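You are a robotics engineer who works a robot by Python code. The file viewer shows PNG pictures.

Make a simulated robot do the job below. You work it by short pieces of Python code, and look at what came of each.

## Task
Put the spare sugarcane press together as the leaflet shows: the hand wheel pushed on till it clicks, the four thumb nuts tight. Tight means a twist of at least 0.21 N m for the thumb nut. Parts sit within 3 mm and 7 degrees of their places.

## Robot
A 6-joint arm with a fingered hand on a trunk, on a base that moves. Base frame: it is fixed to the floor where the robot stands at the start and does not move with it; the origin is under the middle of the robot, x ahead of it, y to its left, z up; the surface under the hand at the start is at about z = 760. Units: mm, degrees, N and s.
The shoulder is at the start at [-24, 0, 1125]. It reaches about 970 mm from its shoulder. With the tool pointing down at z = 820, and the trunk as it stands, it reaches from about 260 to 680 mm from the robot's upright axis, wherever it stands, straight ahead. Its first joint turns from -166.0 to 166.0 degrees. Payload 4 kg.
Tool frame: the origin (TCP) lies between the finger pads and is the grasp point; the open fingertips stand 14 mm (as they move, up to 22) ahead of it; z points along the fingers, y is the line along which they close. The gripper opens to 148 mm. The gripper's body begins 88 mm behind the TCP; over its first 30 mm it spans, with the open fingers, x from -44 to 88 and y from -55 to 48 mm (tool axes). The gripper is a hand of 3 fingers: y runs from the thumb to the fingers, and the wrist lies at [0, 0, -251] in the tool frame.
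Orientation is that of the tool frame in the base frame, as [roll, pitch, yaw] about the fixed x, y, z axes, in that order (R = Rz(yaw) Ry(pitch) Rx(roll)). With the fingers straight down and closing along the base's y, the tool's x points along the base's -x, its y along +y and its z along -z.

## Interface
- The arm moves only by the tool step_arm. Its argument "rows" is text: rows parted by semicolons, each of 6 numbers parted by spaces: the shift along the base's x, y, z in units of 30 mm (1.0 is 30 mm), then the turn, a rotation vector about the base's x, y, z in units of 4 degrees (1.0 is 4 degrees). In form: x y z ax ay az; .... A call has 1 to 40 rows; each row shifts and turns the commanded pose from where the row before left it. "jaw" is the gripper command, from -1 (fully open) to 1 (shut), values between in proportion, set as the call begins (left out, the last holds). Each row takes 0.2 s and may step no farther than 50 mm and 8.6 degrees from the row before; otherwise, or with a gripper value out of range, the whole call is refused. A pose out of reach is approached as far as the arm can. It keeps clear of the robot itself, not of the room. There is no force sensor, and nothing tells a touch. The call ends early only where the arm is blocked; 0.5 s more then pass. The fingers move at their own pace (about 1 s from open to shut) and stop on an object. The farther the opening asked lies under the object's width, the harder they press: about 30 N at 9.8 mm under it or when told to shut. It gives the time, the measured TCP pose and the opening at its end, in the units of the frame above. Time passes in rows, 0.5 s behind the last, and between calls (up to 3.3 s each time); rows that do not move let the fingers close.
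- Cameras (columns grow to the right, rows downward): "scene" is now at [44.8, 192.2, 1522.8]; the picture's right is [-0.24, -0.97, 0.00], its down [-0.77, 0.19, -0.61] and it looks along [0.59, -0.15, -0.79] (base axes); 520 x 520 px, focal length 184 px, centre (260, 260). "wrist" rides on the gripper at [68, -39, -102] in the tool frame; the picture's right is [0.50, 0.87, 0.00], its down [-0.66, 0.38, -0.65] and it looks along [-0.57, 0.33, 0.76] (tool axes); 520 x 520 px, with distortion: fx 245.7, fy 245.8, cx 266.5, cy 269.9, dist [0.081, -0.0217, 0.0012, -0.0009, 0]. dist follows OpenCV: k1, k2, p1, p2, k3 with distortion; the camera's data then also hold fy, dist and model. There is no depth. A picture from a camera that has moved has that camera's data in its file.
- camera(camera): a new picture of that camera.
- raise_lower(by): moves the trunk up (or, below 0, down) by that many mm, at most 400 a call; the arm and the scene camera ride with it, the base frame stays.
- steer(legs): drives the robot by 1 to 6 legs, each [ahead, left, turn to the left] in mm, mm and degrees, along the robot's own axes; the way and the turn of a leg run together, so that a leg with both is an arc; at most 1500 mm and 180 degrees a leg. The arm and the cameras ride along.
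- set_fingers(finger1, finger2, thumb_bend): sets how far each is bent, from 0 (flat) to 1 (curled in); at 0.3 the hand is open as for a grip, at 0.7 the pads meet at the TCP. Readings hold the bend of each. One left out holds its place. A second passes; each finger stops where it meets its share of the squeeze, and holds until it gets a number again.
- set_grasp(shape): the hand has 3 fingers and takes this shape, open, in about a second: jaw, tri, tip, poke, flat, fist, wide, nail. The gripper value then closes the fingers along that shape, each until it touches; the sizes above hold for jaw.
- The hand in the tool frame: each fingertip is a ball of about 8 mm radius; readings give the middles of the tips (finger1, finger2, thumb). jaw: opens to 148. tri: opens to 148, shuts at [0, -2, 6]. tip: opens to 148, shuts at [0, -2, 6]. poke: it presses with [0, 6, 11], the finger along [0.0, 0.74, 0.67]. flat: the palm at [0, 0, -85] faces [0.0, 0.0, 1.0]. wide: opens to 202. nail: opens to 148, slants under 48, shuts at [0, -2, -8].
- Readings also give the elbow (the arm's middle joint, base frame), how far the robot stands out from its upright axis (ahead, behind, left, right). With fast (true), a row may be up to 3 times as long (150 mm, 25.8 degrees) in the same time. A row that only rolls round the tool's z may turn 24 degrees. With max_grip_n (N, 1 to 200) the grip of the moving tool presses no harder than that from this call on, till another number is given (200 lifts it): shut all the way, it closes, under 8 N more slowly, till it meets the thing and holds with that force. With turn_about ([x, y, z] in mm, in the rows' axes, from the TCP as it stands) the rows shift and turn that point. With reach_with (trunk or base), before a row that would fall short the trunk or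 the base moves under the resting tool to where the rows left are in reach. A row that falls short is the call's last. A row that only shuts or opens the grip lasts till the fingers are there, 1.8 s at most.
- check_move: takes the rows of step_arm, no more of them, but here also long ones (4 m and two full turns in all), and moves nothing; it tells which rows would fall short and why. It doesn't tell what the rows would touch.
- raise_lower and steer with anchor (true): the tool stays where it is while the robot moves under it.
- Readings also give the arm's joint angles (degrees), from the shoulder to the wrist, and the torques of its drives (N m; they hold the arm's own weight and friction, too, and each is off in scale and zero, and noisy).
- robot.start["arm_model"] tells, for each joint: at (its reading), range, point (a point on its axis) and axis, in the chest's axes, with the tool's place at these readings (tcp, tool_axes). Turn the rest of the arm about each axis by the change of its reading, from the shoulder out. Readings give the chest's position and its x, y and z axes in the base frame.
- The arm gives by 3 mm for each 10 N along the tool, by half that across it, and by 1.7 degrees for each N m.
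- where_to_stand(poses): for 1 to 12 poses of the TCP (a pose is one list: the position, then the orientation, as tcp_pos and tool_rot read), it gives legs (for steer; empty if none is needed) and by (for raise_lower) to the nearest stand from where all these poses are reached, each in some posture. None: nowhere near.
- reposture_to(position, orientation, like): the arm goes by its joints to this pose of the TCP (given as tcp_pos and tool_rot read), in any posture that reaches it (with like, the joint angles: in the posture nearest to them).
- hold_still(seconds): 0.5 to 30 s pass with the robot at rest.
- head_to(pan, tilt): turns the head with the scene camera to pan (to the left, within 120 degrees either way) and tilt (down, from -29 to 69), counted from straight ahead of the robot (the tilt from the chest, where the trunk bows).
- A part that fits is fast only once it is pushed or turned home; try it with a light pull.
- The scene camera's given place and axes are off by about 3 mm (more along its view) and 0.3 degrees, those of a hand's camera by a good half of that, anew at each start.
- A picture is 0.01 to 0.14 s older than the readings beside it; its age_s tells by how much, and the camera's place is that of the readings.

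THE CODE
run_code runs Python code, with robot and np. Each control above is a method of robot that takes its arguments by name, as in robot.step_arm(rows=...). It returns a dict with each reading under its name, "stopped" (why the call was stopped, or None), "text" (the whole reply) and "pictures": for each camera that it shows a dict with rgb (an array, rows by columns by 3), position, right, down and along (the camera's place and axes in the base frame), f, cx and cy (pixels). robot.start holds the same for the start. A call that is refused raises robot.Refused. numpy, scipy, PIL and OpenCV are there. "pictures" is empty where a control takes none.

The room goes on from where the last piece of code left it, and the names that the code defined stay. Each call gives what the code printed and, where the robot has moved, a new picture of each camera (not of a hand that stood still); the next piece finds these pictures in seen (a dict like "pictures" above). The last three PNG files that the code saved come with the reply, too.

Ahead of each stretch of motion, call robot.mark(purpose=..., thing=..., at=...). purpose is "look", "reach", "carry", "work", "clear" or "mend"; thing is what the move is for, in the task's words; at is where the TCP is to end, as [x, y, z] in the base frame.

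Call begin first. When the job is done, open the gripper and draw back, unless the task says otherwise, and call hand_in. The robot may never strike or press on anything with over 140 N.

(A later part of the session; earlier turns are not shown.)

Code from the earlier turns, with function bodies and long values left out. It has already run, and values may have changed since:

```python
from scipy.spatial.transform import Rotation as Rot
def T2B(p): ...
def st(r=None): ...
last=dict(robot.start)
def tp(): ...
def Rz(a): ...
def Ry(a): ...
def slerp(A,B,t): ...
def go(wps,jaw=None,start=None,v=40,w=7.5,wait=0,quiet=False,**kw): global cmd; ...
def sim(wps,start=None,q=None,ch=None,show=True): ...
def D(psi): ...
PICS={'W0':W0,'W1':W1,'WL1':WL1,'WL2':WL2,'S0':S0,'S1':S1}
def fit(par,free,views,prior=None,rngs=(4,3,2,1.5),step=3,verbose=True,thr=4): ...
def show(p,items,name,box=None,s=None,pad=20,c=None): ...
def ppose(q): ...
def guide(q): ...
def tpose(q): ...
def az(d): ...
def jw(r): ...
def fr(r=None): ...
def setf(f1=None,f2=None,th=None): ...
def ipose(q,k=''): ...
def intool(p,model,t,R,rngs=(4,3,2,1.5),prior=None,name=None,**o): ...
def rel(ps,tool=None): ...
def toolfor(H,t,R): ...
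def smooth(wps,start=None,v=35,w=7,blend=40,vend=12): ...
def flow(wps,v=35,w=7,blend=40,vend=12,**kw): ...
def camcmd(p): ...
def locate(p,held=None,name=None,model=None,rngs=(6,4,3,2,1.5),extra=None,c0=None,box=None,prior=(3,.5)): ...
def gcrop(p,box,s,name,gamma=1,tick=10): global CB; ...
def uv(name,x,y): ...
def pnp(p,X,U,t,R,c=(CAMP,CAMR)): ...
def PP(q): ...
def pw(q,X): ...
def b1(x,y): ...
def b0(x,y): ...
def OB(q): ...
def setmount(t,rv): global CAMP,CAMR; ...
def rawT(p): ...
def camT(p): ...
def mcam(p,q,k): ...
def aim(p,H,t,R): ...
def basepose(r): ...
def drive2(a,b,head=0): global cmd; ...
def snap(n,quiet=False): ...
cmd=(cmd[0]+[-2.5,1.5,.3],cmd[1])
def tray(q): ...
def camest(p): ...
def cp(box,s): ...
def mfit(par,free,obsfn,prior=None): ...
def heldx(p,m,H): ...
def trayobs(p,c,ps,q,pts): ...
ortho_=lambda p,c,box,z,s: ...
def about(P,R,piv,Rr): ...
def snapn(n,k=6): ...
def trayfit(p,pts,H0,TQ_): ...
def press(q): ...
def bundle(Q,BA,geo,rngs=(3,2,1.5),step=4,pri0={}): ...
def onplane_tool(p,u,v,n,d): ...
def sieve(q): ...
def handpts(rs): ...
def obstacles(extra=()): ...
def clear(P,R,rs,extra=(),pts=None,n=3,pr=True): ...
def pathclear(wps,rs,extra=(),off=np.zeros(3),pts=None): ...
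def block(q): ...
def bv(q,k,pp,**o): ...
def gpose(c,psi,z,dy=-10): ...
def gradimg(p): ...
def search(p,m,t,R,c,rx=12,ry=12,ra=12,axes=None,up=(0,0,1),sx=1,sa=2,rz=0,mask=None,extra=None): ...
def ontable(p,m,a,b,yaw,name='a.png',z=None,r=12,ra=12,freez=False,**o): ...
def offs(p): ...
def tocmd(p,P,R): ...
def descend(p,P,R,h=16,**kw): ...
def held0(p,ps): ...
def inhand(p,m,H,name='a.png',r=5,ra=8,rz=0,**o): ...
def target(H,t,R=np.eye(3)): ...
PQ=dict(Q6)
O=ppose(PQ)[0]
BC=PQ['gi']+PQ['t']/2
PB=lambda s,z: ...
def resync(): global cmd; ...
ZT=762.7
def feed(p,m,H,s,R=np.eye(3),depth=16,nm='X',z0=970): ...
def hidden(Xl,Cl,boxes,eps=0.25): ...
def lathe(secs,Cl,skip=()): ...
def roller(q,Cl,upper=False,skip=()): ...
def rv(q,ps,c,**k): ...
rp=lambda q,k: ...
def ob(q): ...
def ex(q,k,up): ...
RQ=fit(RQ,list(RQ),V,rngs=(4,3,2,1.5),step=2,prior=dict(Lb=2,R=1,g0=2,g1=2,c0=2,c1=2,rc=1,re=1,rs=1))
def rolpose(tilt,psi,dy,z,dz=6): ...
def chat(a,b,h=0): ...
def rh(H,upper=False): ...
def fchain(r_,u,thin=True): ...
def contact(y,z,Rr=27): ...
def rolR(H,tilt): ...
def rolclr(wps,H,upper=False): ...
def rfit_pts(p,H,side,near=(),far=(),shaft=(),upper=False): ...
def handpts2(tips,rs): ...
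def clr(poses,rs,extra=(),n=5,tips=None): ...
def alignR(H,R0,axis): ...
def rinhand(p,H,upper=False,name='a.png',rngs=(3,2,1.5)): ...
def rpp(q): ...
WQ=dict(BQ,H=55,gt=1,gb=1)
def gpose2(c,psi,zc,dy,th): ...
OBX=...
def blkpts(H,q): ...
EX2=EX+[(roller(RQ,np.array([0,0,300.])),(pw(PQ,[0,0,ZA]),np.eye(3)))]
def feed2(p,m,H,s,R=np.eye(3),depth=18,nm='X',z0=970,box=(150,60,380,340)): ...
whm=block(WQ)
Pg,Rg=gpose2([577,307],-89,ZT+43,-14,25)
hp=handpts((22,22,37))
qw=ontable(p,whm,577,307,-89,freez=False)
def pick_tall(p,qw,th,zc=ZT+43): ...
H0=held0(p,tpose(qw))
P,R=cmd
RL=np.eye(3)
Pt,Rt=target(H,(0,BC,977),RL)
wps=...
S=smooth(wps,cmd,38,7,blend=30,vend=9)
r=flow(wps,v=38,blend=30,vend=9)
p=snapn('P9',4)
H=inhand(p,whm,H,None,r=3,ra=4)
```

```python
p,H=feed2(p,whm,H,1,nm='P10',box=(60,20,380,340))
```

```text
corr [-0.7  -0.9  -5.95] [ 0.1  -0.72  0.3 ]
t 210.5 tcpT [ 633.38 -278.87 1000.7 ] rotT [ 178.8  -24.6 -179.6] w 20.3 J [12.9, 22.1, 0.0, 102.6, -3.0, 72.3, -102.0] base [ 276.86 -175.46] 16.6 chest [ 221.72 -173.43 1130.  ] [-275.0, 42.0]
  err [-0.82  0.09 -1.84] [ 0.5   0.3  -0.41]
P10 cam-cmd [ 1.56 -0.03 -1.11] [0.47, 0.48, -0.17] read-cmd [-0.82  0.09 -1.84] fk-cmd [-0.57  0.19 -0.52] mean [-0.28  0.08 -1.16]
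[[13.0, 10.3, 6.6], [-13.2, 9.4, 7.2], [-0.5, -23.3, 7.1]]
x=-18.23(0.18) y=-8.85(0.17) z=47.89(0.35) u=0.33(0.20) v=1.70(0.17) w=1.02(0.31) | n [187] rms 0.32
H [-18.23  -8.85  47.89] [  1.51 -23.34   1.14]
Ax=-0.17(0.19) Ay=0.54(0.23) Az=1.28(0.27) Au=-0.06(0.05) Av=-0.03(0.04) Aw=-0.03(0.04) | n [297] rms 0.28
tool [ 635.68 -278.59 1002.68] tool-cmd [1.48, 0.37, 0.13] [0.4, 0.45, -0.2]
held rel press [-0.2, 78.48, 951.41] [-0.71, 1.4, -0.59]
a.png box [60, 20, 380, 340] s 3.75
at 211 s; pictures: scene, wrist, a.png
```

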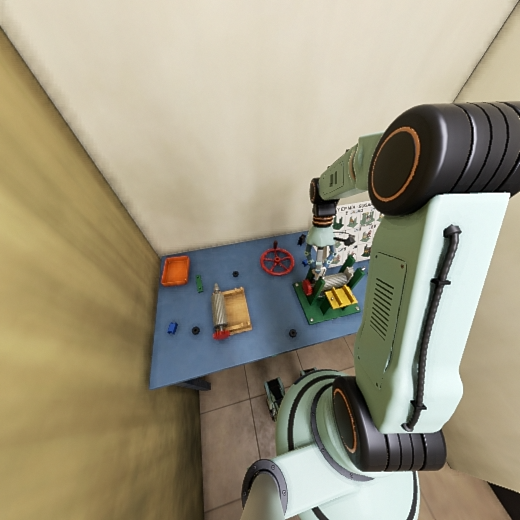

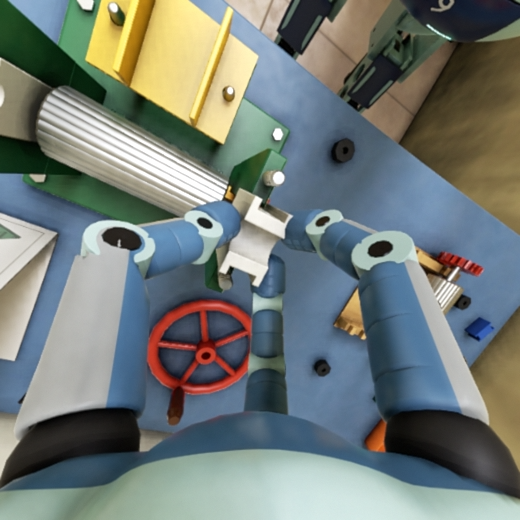

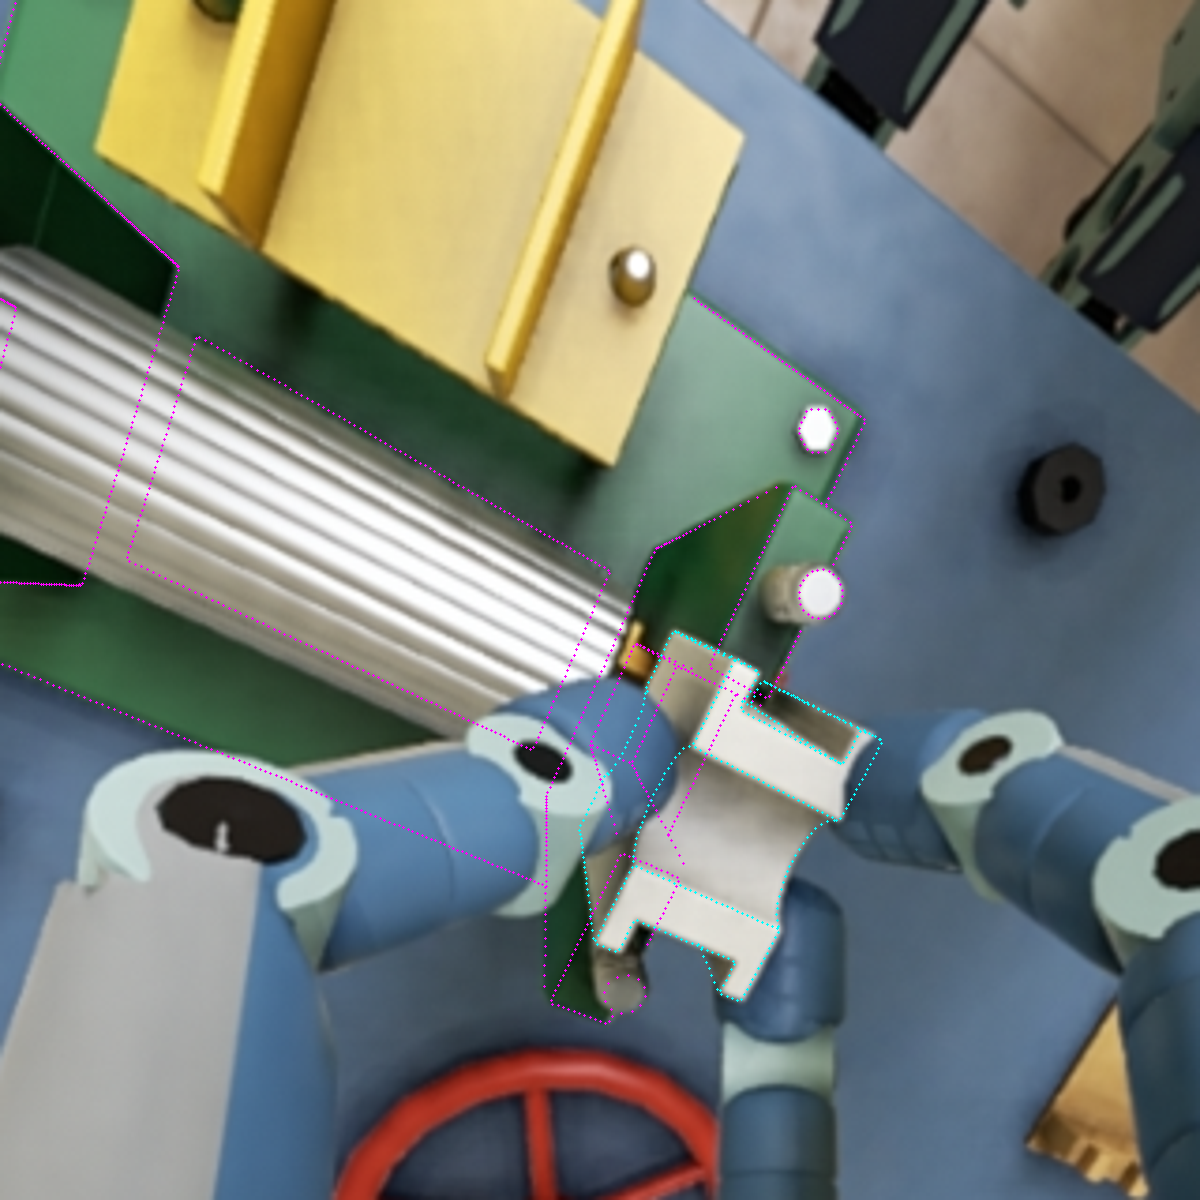

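```python
P,R=cmd
r=go([(P+[-.6,0,-12],R,6),(P+[-.7,0,-66],R,12),(P+[-.7,0,-79.5],R,5)],start=cmd);print(r['stopped'],r['fingertips'])
p=snapn('P11',3);H5=inhand(p,whm,H,None,r=2,ra=2,rz=4)
robot.mark(purpose='clear',thing='white spacer',at=T2B(cmd[0]+[0,0,125]).tolist())
setf(.63,.63,.55)
p=snapn('P12',3);H6=inhand(p,whm,(H5[0]+Ry(-25)@[0,0,3],H5[1]),None,r=2,ra=2,rz=6)
locate(p,(whm,H6),'a.png',rngs=(4,3,2,1.5),prior=(1.5,.25),box=(60,20,420,380),extra=EX2)
```

```text
t 213.2 tcpT [ 633.63 -277.69  922.4 ] rotT [ 178.9  -24.6 -179.6] w 20.6 J [12.5, 29.7, 0.0, 105.1, -3.2, 62.1, -101.1] base [ 276.86 -175.46] 16.6 chest [ 222.63 -174.22 1129.8 ] [-275.0, 42.0]
  err [ 0.13  1.26 -0.64] [ 0.4   0.3  -0.37]
None [[13.0, 10.3, 6.6], [-12.4, 9.0, 6.4], [0.8, -24.6, 7.1]]
P11 cam-cmd [ 1.23 -0.49  0.51] [0.49, 0.47, -0.07] read-cmd [ 0.13  1.26 -0.64] fk-cmd [0.45 0.35 0.78] mean [0.27 0.38 0.22]
x=-19.27(0.22) y=-9.41(0.21) z=47.76(0.35) u=0.24(0.19) v=-1.36(0.22) w=1.32(0.21) | n [162] rms 0.28
H [-19.27  -9.41  47.76] [  1.61 -24.71   0.43]
bend [0.63, 0.63, 0.55] r,z [[20.6, 7.0], [21.2, 5.7], [36.2, 6.6]] w 34.8
P12 cam-cmd [ 1.43  1.38 -0.16] [0.5, 0.4, -0.24] read-cmd [-0.25  1.06 -1.04] fk-cmd [0.99 1.   0.56] mean [ 0.39  1.15 -0.21]
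x=-20.19(0.21) y=-10.27(0.11) z=51.52(0.32) u=-0.72(0.13) v=0.10(0.19) w=0.20(0.15) | n [273] rms 0.26
H [-20.19 -10.27  51.52] [  0.95 -24.61   0.78]
Ax=0.16(0.08) Ay=0.12(0.09) Az=-0.05(0.10) Au=0.14(0.04) Av=-0.02(0.02) Aw=0.04(0.03) | n [389] rms 0.28
tool [ 635.11 -277.14  922.94] tool-cmd [1.61, 1.81, -0.1] [0.65, 0.38, -0.2]
held rel press [-0.44, 78.81, 867.49] [0.16, 0.08, -0.37]
a.png box [60, 20, 420, 380] s 3.33
at 214 s; pictures: scene, wrist, a.png
```

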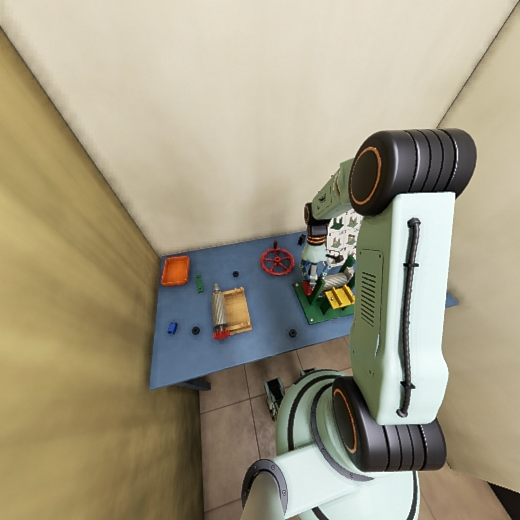

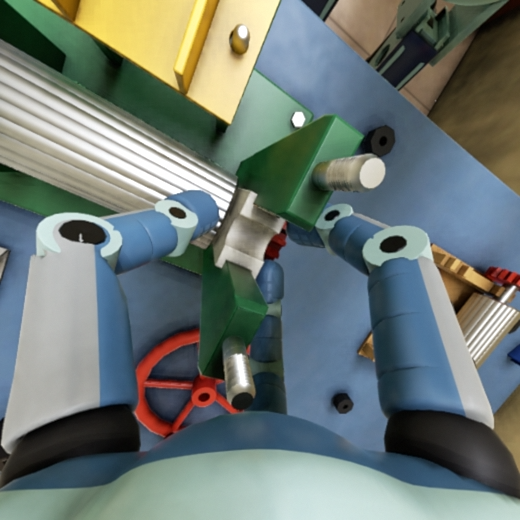

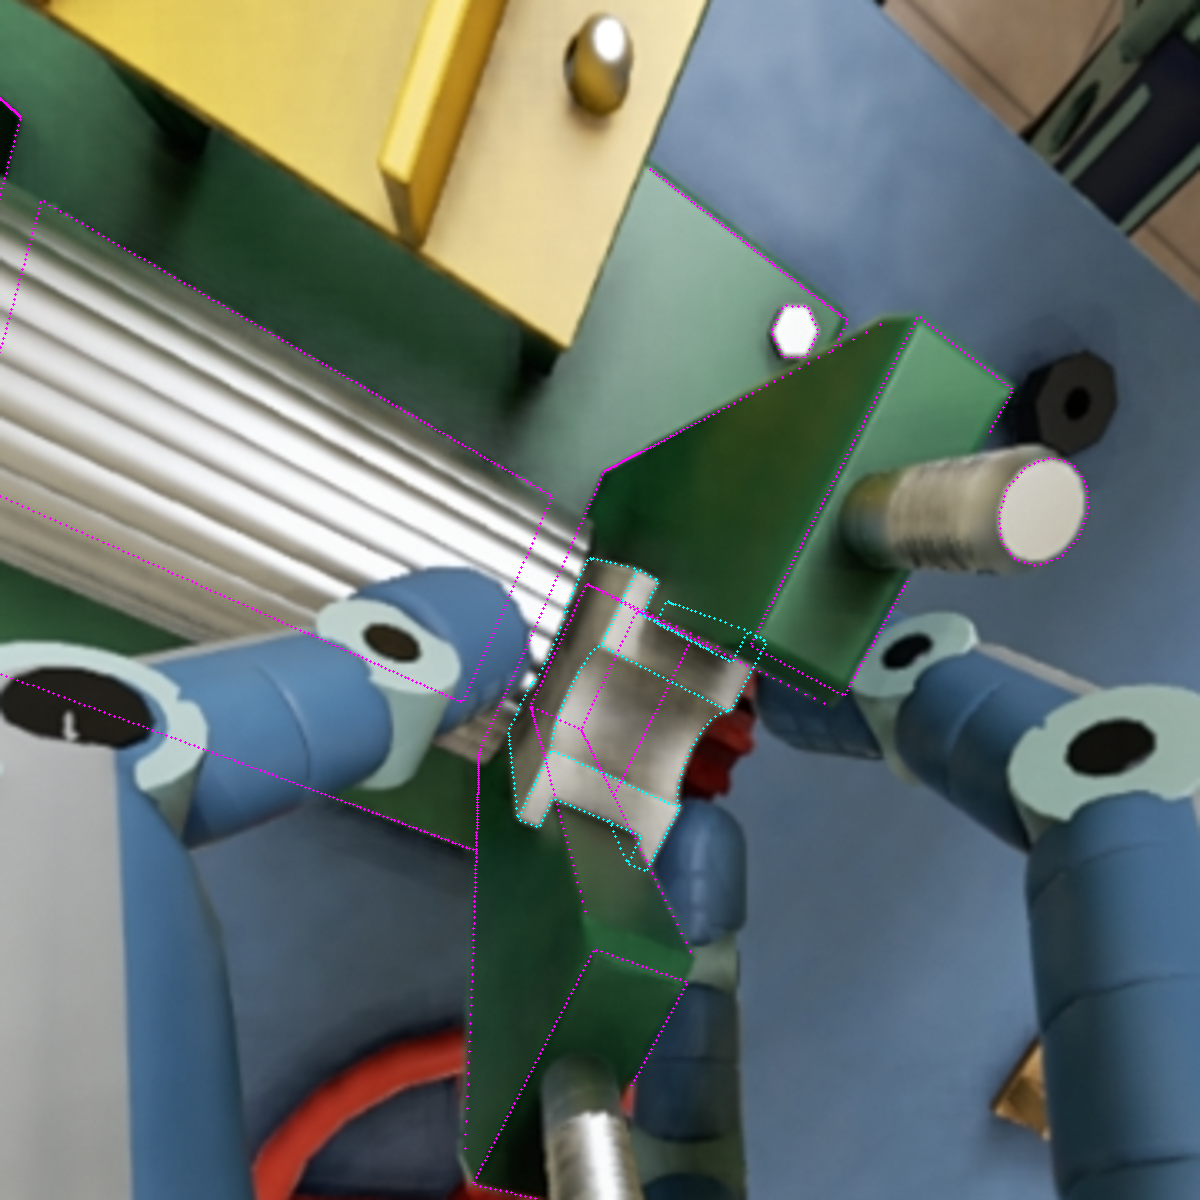

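```python
ZU=926.3
for s_ in (1,-1): OBX.append(('spacer',(-19.6,19.6,s_*68.4,s_*89.8,860,927)))
for dx in (-4,-6):
  for rf in (36,40):
    for tilt in (0,8,16,24):
        yf=rf/2+1.2;xf=rf*.866+1;dy=yf-28;rt=-(dy-28.5)
        tp_=[[xf,yf,6],[-xf,yf,6],[0,-rt,8]]
        print(dx,rf,tilt,round(dy,1),clr([rolpose(tilt,-90,(dx,dy),z,-9) for z in np.arange(ZU,1040,4)],(rf+2,rf+2,rt),n=4,tips=tp_))
Rp=D(-.4);Pp=np.array([642.6,103.9,791.4])-Rp@[0,-17,0]
P,R=cmd
wps=[(P+[0,0,112],R),(P+[0,110,125],slerp(R,Rp,.3)),(Pp+[0,-40,120],Rp),(Pp+[0,0,68],Rp)]
sim(wps+[(Pp,Rp),rolpose(0,-90,(-5,-7),1040,-9),rolpose(0,-90,(-5,-7),ZU,-9)],start=cmd)
print(clr(smooth(wps,cmd,40,7,blend=25)[1:],(22,22,37)))
```

```text
-4 36 0 -8.8 [('post/mid', 5.1), ('post/prox', 5.1), ('stud/mid', 7.8), ('stud/prox', 7.8)]
-4 36 8 -8.8 [('post/mid', 5.1), ('post/prox', 5.1), ('lowroll/tip', 6.3), ('stud/mid', 9.1)]
-4 36 16 -8.8 [('lowroll/tip', 1.9), ('post/mid', 5.1), ('post/prox', 5.1), ('stud/mid', 10.8)]
-4 36 24 -8.8 [('lowroll/tip', -2.0), ('post/mid', 5.5), ('post/prox', 5.5), ('stud/mid', 12.6)]
-4 40 0 -6.8 [('post/mid', 4.0), ('post/prox', 4.0), ('stud/mid', 6.6), ('stud/prox', 6.6)]
-4 40 8 -6.8 [('post/mid', 4.0), ('post/prox', 4.0), ('lowroll/tip', 6.3), ('stud/mid', 7.6)]
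-4 40 16 -6.8 [('lowroll/tip', 1.9), ('post/mid', 4.0), ('post/prox', 4.0), ('stud/mid', 9.3)]
-4 40 24 -6.8 [('lowroll/tip', -2.0), ('post/mid', 4.3), ('post/prox', 4.3), ('stud/mid', 11.0)]
-6 36 0 -8.8 [('post/mid', 3.1), ('post/prox', 3.1), ('stud/mid', 5.8), ('stud/prox', 5.8)]
-6 36 8 -8.8 [('post/mid', 3.1), ('post/prox', 3.1), ('lowroll/tip', 6.3), ('stud/mid', 7.2)]
-6 36 16 -8.8 [('lowroll/tip', 1.9), ('post/mid', 3.1), ('post/prox', 3.1), ('stud/mid', 9.2)]
-6 36 24 -8.8 [('lowroll/tip', -2.0), ('post/mid', 3.6), ('post/prox', 3.6), ('stud/mid', 10.9)]
-6 40 0 -6.8 [('post/mid', 2.0), ('post/prox', 2.0), ('stud/mid', 4.6), ('stud/prox', 4.6)]
-6 40 8 -6.8 [('post/mid', 2.0), ('post/prox', 2.0), ('stud/mid', 5.8), ('stud/prox', 5.8)]
-6 40 16 -6.8 [('lowroll/tip', 1.9), ('post/mid', 2.0), ('post/prox', 2.0), ('stud/mid', 7.6)]
-6 40 24 -6.8 [('lowroll/tip', -2.0), ('post/mid', 2.3), ('post/prox', 2.3), ('stud/mid', 9.3)]
[ 633.5  -278.96 1035.04] [  12.75   18.76  101.58   -3.44   76.07 -102.17] 
[ 633.5  -168.96 1048.04] [ -0.75  11.26 108.63   0.41  69.53 -89.89] 
[642.72  80.9  911.4 ] [-33.98  26.28 111.76  -7.24  35.88 -50.25] 
[642.72 120.9  859.4 ] [-37.43  34.96 107.14  -8.68  32.16 -45.31] 
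[642.72 120.9  791.4 ] [-36.8   43.48 105.65 -10.73  25.16 -43.57] 
[ 639.3  -360.03 1031.  ] [ 26.87   9.27 113.99   4.48  50.05 -29.81] 
[ 639.3  -360.03  917.3 ] [ 25.94  21.31 119.08   6.11  32.93 -31.15] 
[('post/tip', 2.5), ('spacer/tip', 6.2), ('stud/tip', 7.1), ('post/mid', 8.1), ('stud/mid', 10.7)]
at 214 s; pictures: none, as the robot has not moved
```

```python
robot.mark(purpose='reach',thing='upper roller',at=T2B(Pp).tolist())
r=flow(wps,v=40,blend=25);print(r['stopped'])
setf(.537,.537,.41)
p=snapn('U1',4);c=camest(p)
qu=fit(dict(RQ),['a2','b2','yr'],[(p,lambda q:rv(q,rp(q,'2'),c,upper=True),{})],step=1.5,rngs=(4,3,2,1.5))
show(p,[rv(qu,rp(qu,'2'),c,upper=True)],'a.png',box=(0,0,520,520),s=2)
```

```text
t 218.2 tcpT [643.56 121.49 857.7 ] rotT [179.2  -0.8 179.6] w 34.3 J [-36.8, 35.2, 0.0, 106.8, -6.5, 32.2, -47.9] base [ 276.86 -175.46] 16.6 chest [ 222.71 -173.93 1129.8 ] [-275.0, 42.0]
  err [ 0.84  0.59 -1.7 ] [ 0.81  0.79 -0.01]
None
bend [0.54, 0.55, 0.42] r,z [[38.3, 6.0], [36.2, 5.3], [61.7, 6.6]] w 71.8
U1 cam-cmd [ 2.29  0.21 -1.18] [0.71, 0.82, 0.26] read-cmd [ 0.75  0.3  -1.7 ] fk-cmd [ 0.42 -0.39 -1.57] mean [ 0.82  0.04 -1.48]
a2=647.99(0.03) b2=101.78(0.03) yr=89.53(0.03) | n [711] rms 0.33
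a.png box [0, 0, 520, 520] s 2
at 219 s; pictures: scene, wrist, a.png
```

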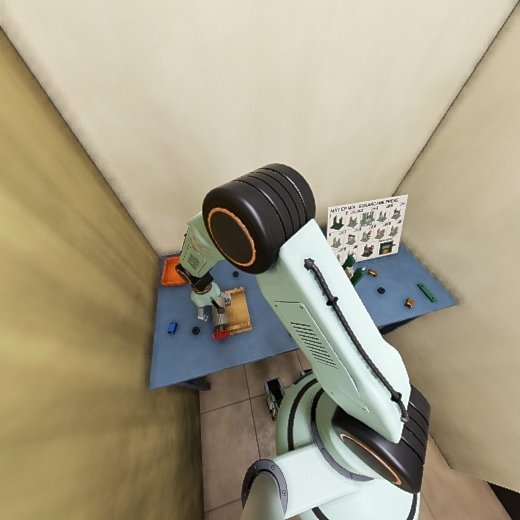

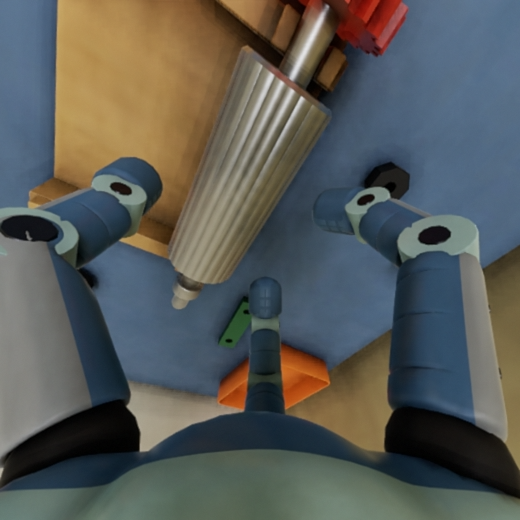

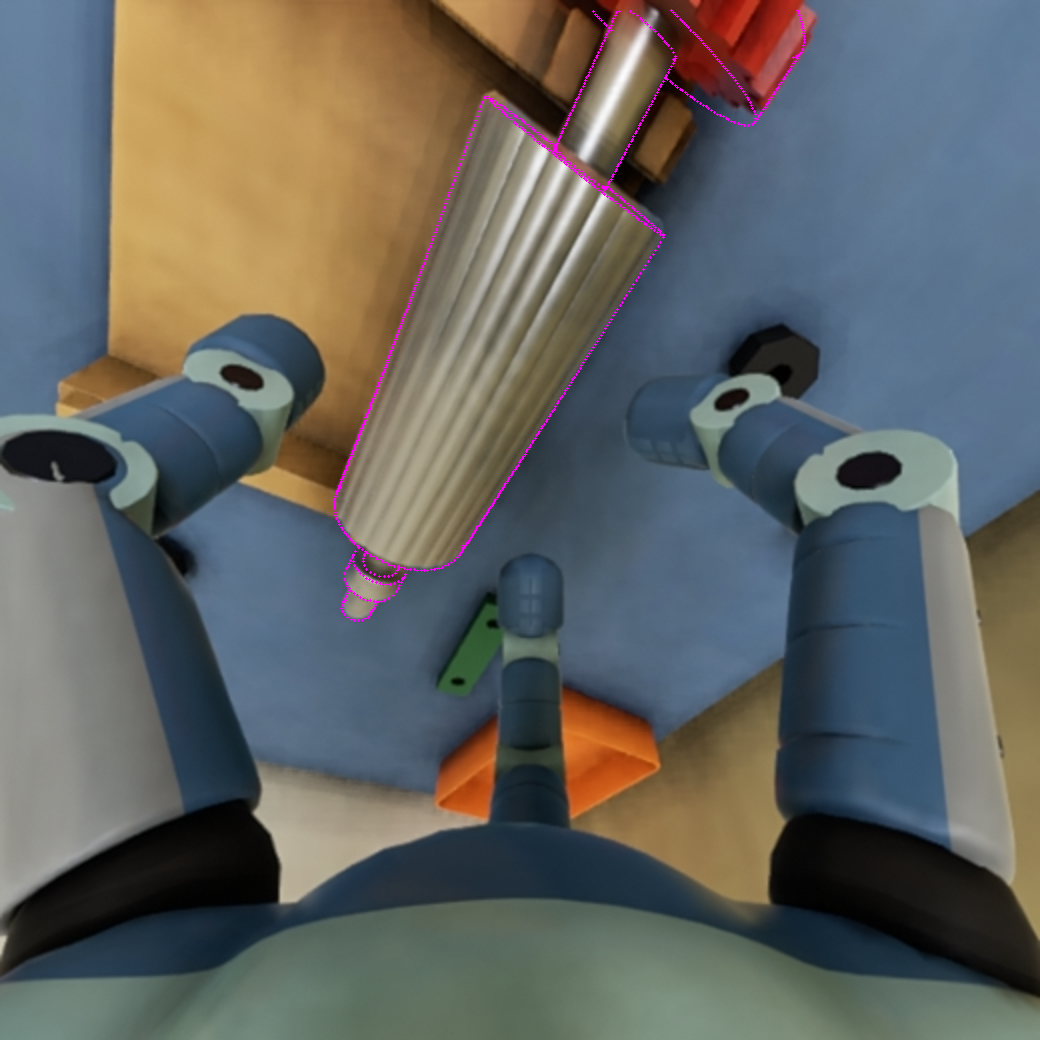

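```python
Rp=D(qu['yr']-90);Cc=np.array([qu['a2']-5,qu['b2'],800.4-9.5])
Pa,Ra=tocmd(p,Cc-Rp@[0,-19,0],Rp);Pb,_=tocmd(p,Cc-Rp@[0,-10,0],Rp);Pa[2]=Pb[2]=Cc[2]+.5
r=go([(Pa+[0,0,22],Ra,18),(Pa+[0,0,4],Ra,10),(Pb,Ra,5)],start=cmd,max_grip_n=200);print(r['stopped'],r['fingertips'])
r=setf(None,None,.62);print(r['fingertips'],r['joint torques']);st();print(tp()[0]-cmd[0])
p=snapn('U2',3);H0=held0(p,rp(qu,'2'));print(H0[0]);H=rinhand(p,(H0[0]+[0,1.5,0],H0[1]),upper=True,rngs=(5,4,3,2,1.5))
```

```text
t 221.4 tcpT [642.08 111.7  790.1 ] rotT [179.6   0.1 179.2] w 73.7 J [-35.7, 42.8, 0.0, 107.2, -10.2, 23.8, -44.7] base [ 276.86 -175.46] 16.6 chest [ 222.7  -172.57 1130.  ] [-275.0, 42.0]
  err [-0.17 -0.04 -1.3 ] [ 0.9   0.47 -0.14]
None [[34.4, 19.9, 5.1], [-33.8, 20.7, 5.9], [0.3, -61.7, 6.6]]
bend [0.52, 0.52, 0.59] r,z [[42.1, 6.8], [41.7, 6.2], [34.0, 9.4]] w 52.2
[[35.0, 23.4, 6.8], [-34.7, 23.2, 6.2], [-0.3, -34.0, 9.4]] [-3.26, -21.31, 2.13, -4.82, 0.34, -0.93, -0.02]
t 222.3 tcpT [643.42 110.26 790.8 ] rotT [179.7   0.  179.2] w 52.2 J [-35.6, 42.8, 0.0, 107.3, -10.2, 23.9, -44.8] base [ 276.83 -175.55] 16.6 chest [ 223.19 -174.08 1130.9 ] [-275.0, 42.0]
[ 1.17 -1.48 -0.6 ]
U2 cam-cmd [ 1.23 -2.83 -0.32] [0.86, 0.62, -0.03] read-cmd [ 1.17 -1.48 -0.6 ] fk-cmd [ 0.58 -2.41  1.12] mean [ 0.66 -2.24  0.07]
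[-5.19 -7.64 -8.95]
x=0.25(0.02) y=-0.36(0.04) z=-0.49(0.06) u=0.27(0.03) w=-0.14(0.03) | n [651] rms 0.32
a.png box [0, 0, 520, 520] s 2
H [-4.94, -6.5, -9.45] axis [1.0, -0.0011, -0.0071]
at 222 s; pictures: scene, wrist, a.png
```

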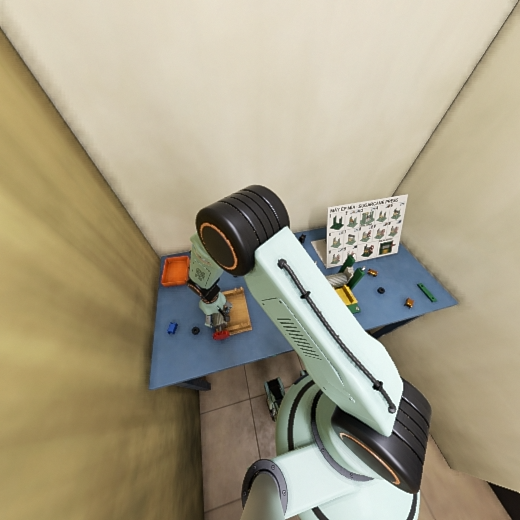

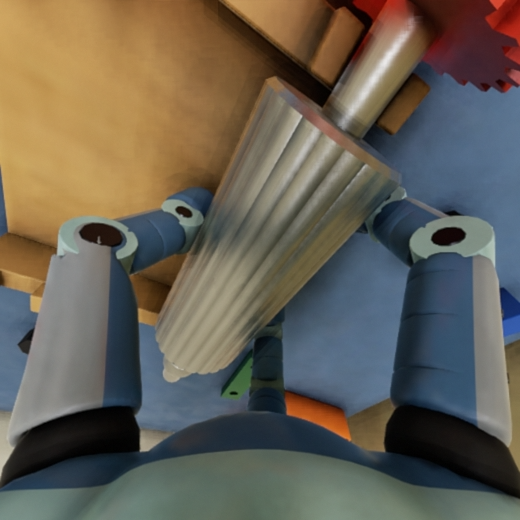

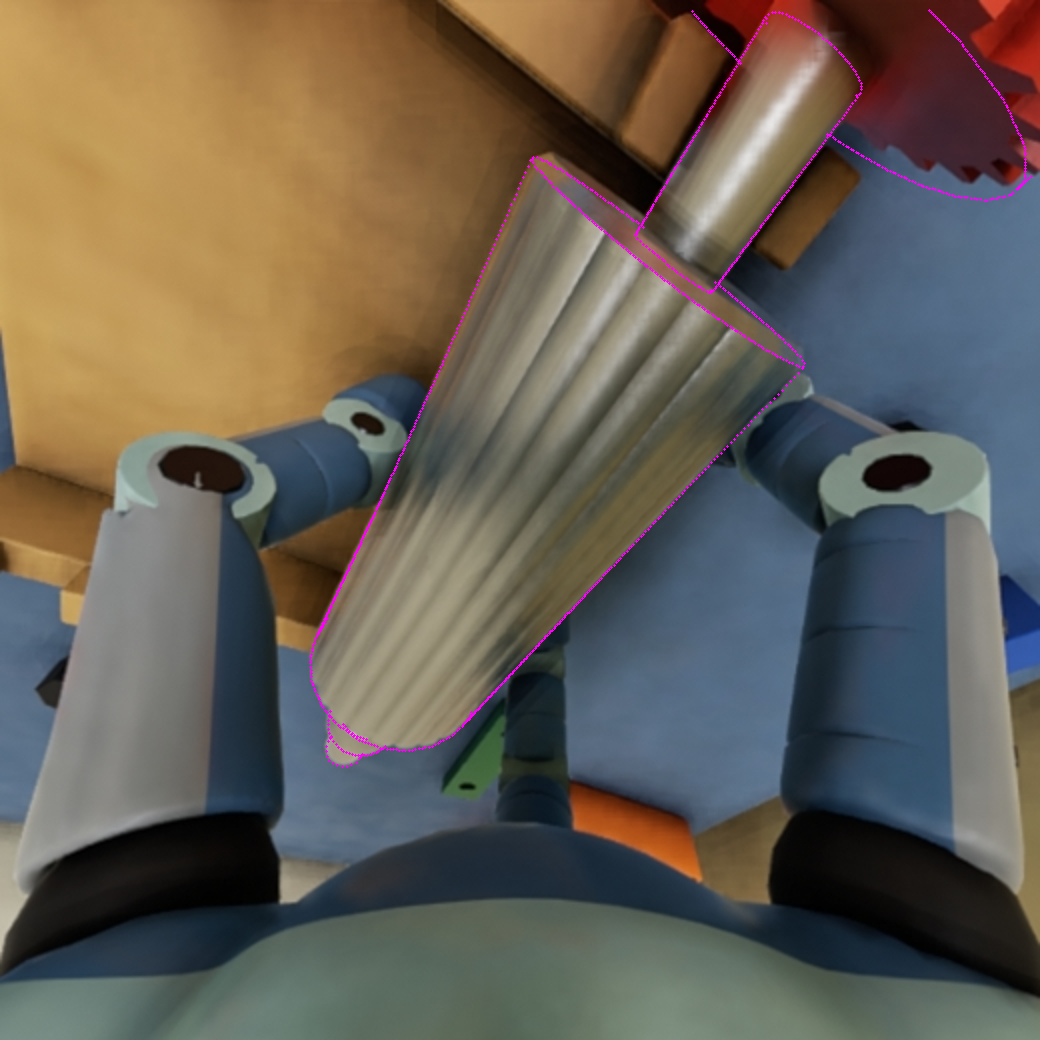

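```python
robot.mark(purpose='carry',thing='upper roller',at=T2B(O+[7,5,ZU-9]).tolist())
P,R=cmd
r=go([(P+[0,-2,3],R,3),(P+[0,-2,22],R,5)],start=cmd);print(r['stopped'],r['fingertips'],r['joint torques'])
p=snapn('U3',2);H=rinhand(p,H,upper=True,rngs=(6,5,4,3,2,1.5),name='b.png')
ok=abs(r['fingertips'][2][1]+34)<3 and abs(H[0][2]+9.5)<4
Rm=alignR(H,D(-90),np.array([0,1.,0]));Pt,Rt=target(H,(0,0,1038),Rm)
P,R=cmd
wps=[(P+[0,0,75],R),(np.array([645,-70,1035.]),slerp(R,Rt,.6)),(Pt+[0,130,18],slerp(R,Rt,.95)),(Pt,Rt)]
S=smooth(wps,cmd,26,5,vend=7);rolclr(S,H,True);pathclear(S,(42,42,36))
if ok:
    r=flow(wps,v=26,w=5,vend=7);print(r['stopped'],r['fingertips'],r['joint torques'])
    p=snapn('U4',3);H4=rinhand(p,H,upper=True,rngs=(4,3,2,1.5))
```

```text
t 224.0 tcpT [643.96 111.35 812.8 ] rotT [179.8   0.  179.3] w 51.8 J [-35.8, 40.0, 0.0, 107.7, -9.7, 26.3, -45.3] base [ 276.86 -175.46] 16.6 chest [ 223.44 -172.9  1129.9 ] [-275.0, 42.0]
  err [ 1.71  1.61 -0.6 ] [ 0.7   0.57 -0.04]
None [[34.2, 20.8, 5.0], [-34.0, 20.7, 6.1], [0.3, -36.7, 10.5]] [-2.03, -26.82, 1.9, -6.34, -0.04, 0.09, -0.14]
U3 cam-cmd [ 1.89  0.93 -0.94] [0.6, 0.75, 0.04] read-cmd [ 1.71  1.61 -0.6 ] fk-cmd [ 2.2   0.9  -0.06] mean [ 1.6   1.15 -0.54]
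x=0.01(0.02) y=0.23(0.05) z=1.41(0.06) u=1.47(0.04) w=0.39(0.03) | n [621] rms 0.30
b.png box [0, 0, 520, 520] s 2
H [-4.94, -6.27, -8.03] axis [0.9994, -0.0079, -0.0328]
min clearance [(24.9, [639.0, -360.0, 1030.0]), (27.8, [639.0, -353.0, 1031.0])]
min clearance [(25.4, [639.0, -336.0, 1033.0]), (26.9, [639.0, -318.0, 1036.0])]
t 230.2 tcpT [ 639.83 -361.41 1028.7 ] rotT [179.1   1.5  89.3] w 52.0 J [26.5, 8.5, 0.0, 115.3, 3.2, 47.8, -28.0] base [ 276.86 -175.46] 16.6 chest [ 222.   -174.56 1129.  ] [-275.0, 42.0]
  err [ 1.22 -0.99 -1.11] [ 0.37 -0.9  -0.14]
None [[35.3, 18.6, 4.0], [-33.0, 18.8, 5.6], [0.0, -38.2, 10.6]] [0.78, -20.05, 2.06, -9.04, -0.3, -0.16, 0.01]
U4 cam-cmd [ 1.8  -1.33 -1.17] [0.43, -0.86, -0.09] read-cmd [ 1.22 -0.99 -1.11] fk-cmd [-0.36 -2.23 -0.82] mean [ 0.55 -1.52 -1.03]
x=-0.21(0.02) y=0.83(0.05) z=-0.58(0.08) u=-0.89(0.04) w=0.40(0.04) | n [564] rms 0.32
a.png box [0, 0, 520, 520] s 2
H [-5.15, -5.44, -8.61] axis [0.9997, -0.0149, -0.0172]
at 230 s; pictures: scene, wrist, b.png, a.png
```

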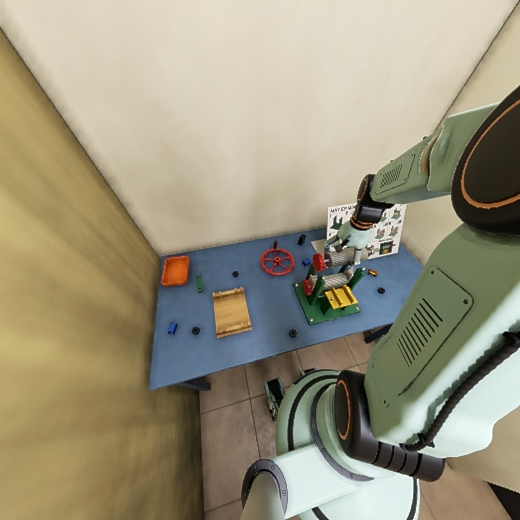

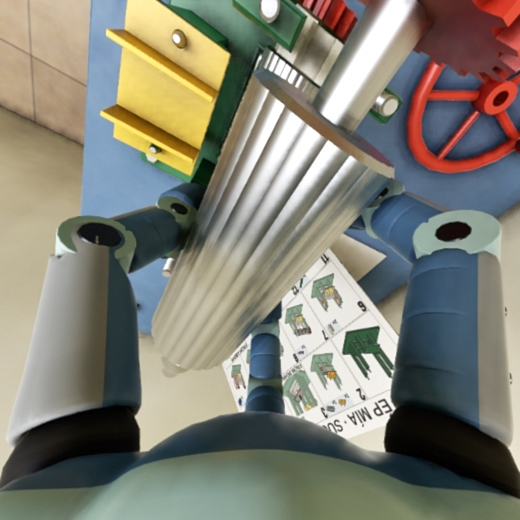

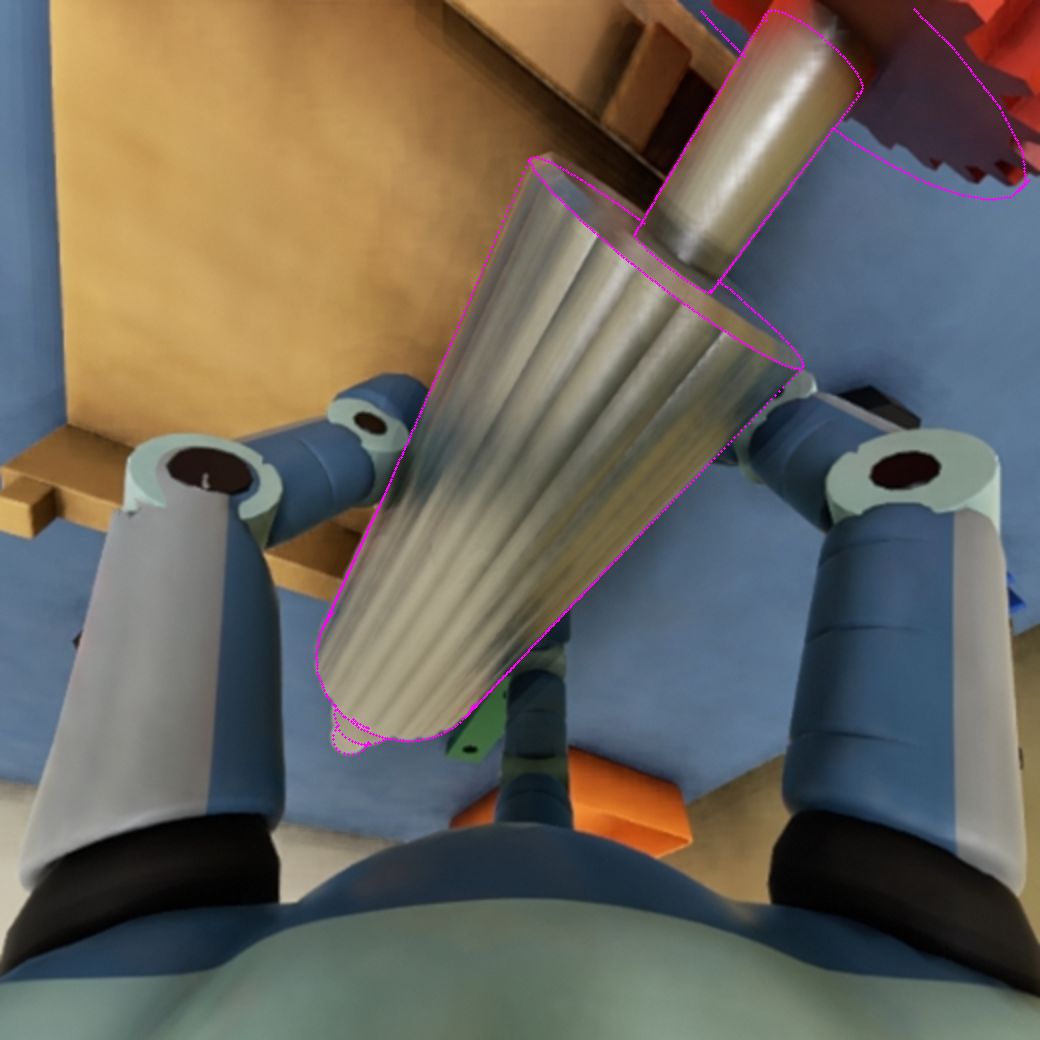

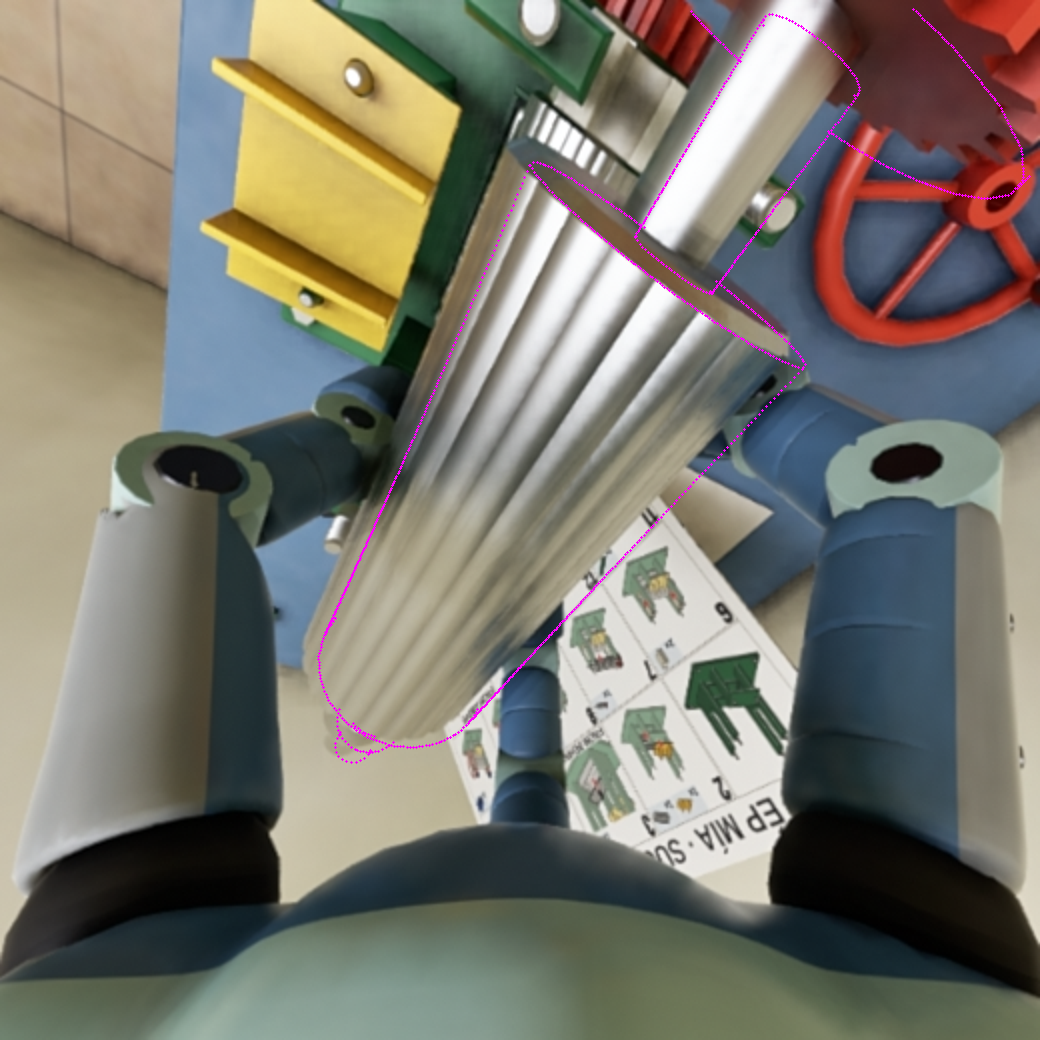

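```python
p=PICS['U4']
Hn=rfit_pts(p,H,side=[(255,76),(235,122),(205,192),(180,255),(153,320),(394,180),(365,213),(330,249),(285,297),(240,350)],far=[(263,68),(394,170),(320,133)],near=[(200,370),(165,358)],shaft=[(368,0),(315,100),(425,22),(354,131)])
print(Hn[0],Hn[1][:,1].round(3).tolist())
H=rinhand(p,Hn,upper=True,name='b.png')
EX3=EX2+[(whm,(pw(PQ,[0,s_*BC,867.7]),np.eye(3))) for s_ in (1,-1)]
locate(p,(rh(H,True),H),'a.png',rngs=(6,4,3,2,1.5),prior=(2,.3),box=(80,0,440,300),extra=EX3);print(p['hp'][1][:,1].round(4).tolist())
```

```text
[ 0.87 -2.85 -1.57 -0.31  0.68] [-1.  -0.4  0.5  0.4  0.4  0.1  0.6  0.1 -0.2  1.   0.3 -0.3 -1.2 -0.   0.8  0.2  0.5  0.4  0.4  0.  -0.  -0.  -0.   0. ]
[-4.07 -9.12 -9.61] [0.999, -0.02, -0.027]
x=0.13(0.02) y=-0.47(0.05) z=0.31(0.07) u=1.16(0.04) w=0.03(0.03) | n [697] rms 0.34
b.png box [0, 0, 520, 520] s 2
H [-3.94, -9.59, -9.3] axis [0.9987, -0.0202, -0.0475]
Ax=-0.38(0.27) Ay=-1.57(0.20) Az=2.53(0.36) Au=0.40(0.06) Av=0.38(0.07) Aw=0.68(0.08) | n [165] rms 0.36
tool [ 640.18 -362.17 1030.44] tool-cmd [1.56, -1.75, 0.63] [0.84, -0.48, 0.59]
held rel press [-1.79, -0.92, 1039.73] [1.68, -0.39, 1.29]
a.png box [80, 0, 440, 300] s 3.33
[-0.0214, 0.9993, 0.0293]
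at 230 s; pictures: b.png, a.png
```

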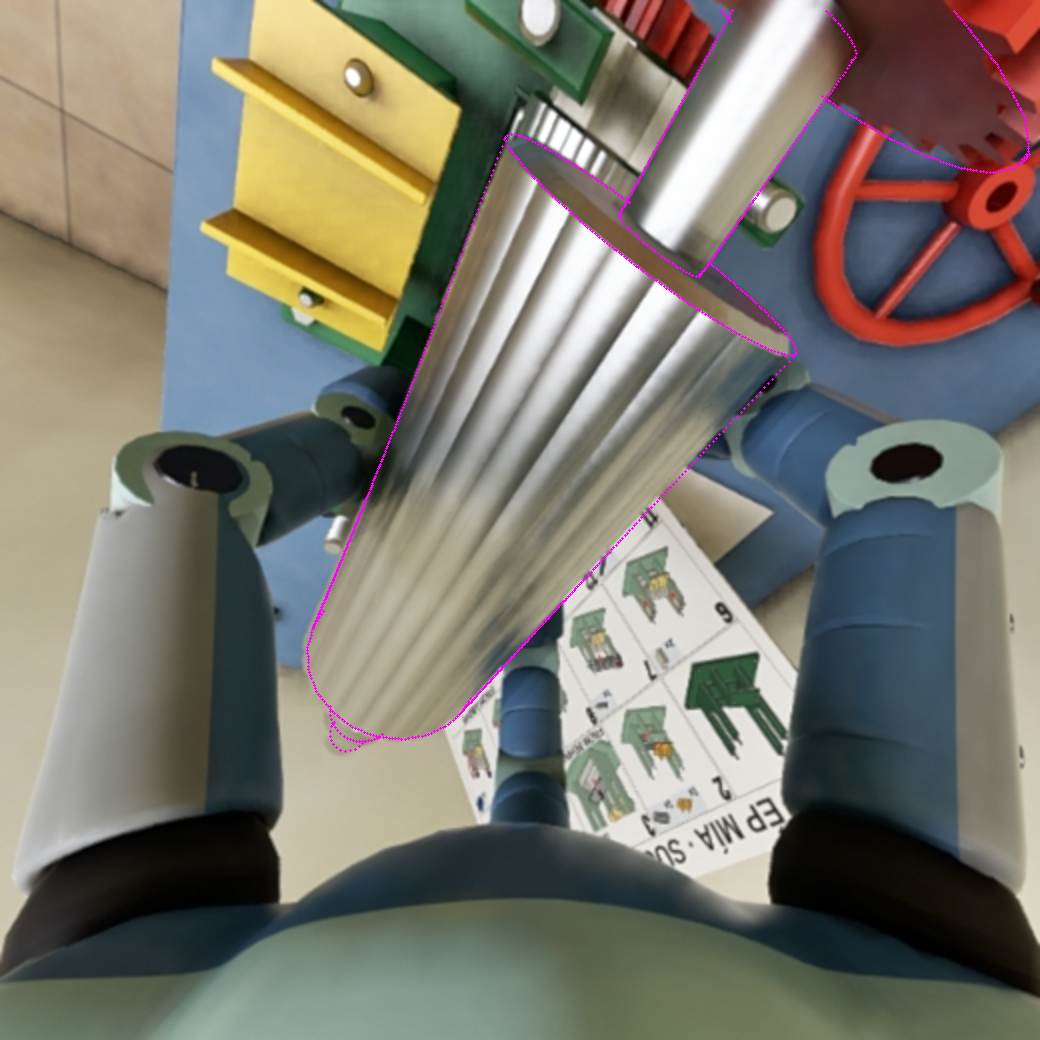

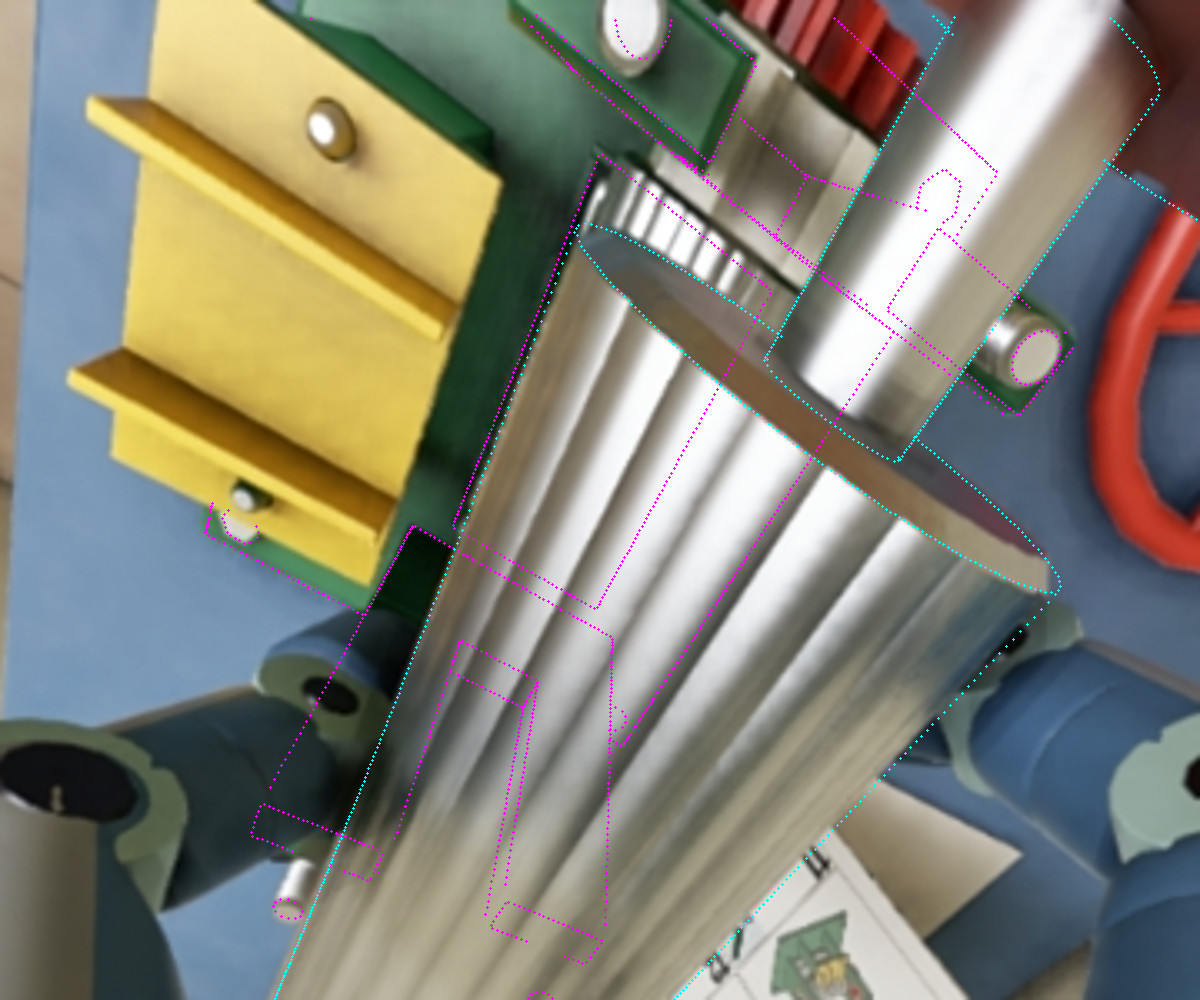

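```python
Rm=alignR(H,D(-90),np.array([0,1.,0]))
Pg,Rg=aim(p,H,(0,-.3,1022),Rm);Rg=slerp(cmd[1],Rg,.75)
Pg2=Pg-[0,0,60]
print(clr([target(H,(0,0,z),Rm) for z in np.arange(ZU,1040,4)],(40,40,38),n=5,tips=last['fingertips']))
r=go([(Pg,Rg,9),(Pg2+[0,0,14],Rg,14),(Pg2,Rg,7)],start=cmd);print(r['stopped'],r['fingertips'],r['joint torques'])
p=snapn('U5',3);H5=rinhand(p,H,upper=True,name='b.png')
locate(p,(rh(H5,True),H5),'a.png',rngs=(6,4,3,2,1.5),prior=(2,.3),box=(0,0,520,400),extra=EX3);print(p['hp'][1][:,1].round(4).tolist())
```

```text
[('post/mid', 3.1), ('post/prox', 3.1), ('stud/mid', 6.2), ('stud/prox', 6.2), ('lowroll/tip', 7.3)]
t 232.5 tcpT [ 640.81 -360.24  951.5 ] rotT [179.4   2.5  88.5] w 52.0 J [24.9, 16.5, 0.0, 119.4, 1.9, 35.6, -25.0] base [ 276.86 -175.46] 16.6 chest [ 221.96 -174.34 1129.  ] [-275.0, 42.0]
  err [ 0.4   0.05 -0.4 ] [ 0.62 -0.94  0.03]
None [[35.3, 18.6, 4.0], [-33.0, 18.8, 5.6], [0.0, -38.2, 10.6]] [1.73, -21.18, 1.71, -7.91, -0.29, -0.07, -0.06]
U5 cam-cmd [ 1.65 -0.87 -0.47] [0.62, -0.85, 0.09] read-cmd [ 0.4   0.05 -0.4 ] fk-cmd [-1.12 -0.1  -1.38] mean [-0.02 -0.3  -0.75]
x=0.19(0.02) y=0.12(0.05) z=0.07(0.07) u=0.06(0.04) w=0.16(0.03) | n [664] rms 0.32
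b.png box [0, 0, 520, 520] s 2
H [-3.75, -9.47, -9.23] axis [0.9986, -0.0229, -0.0486]
Ax=1.08(0.16) Ay=0.11(0.10) Az=-2.02(0.12) Au=0.16(0.07) Av=0.35(0.11) Aw=0.57(0.03) | n [176] rms 0.35
tool [ 643.24 -360.41  948.99] tool-cmd [2.83, -0.12, -2.91] [0.78, -0.49, 0.66]
held rel press [1.4, 1.39, 958.34] [0.42, -0.04, 0.55]
a.png box [0, 0, 520, 400] s 2.31
[-0.0083, 0.9999, 0.0074]
at 233 s; pictures: scene, wrist, b.png, a.png
```

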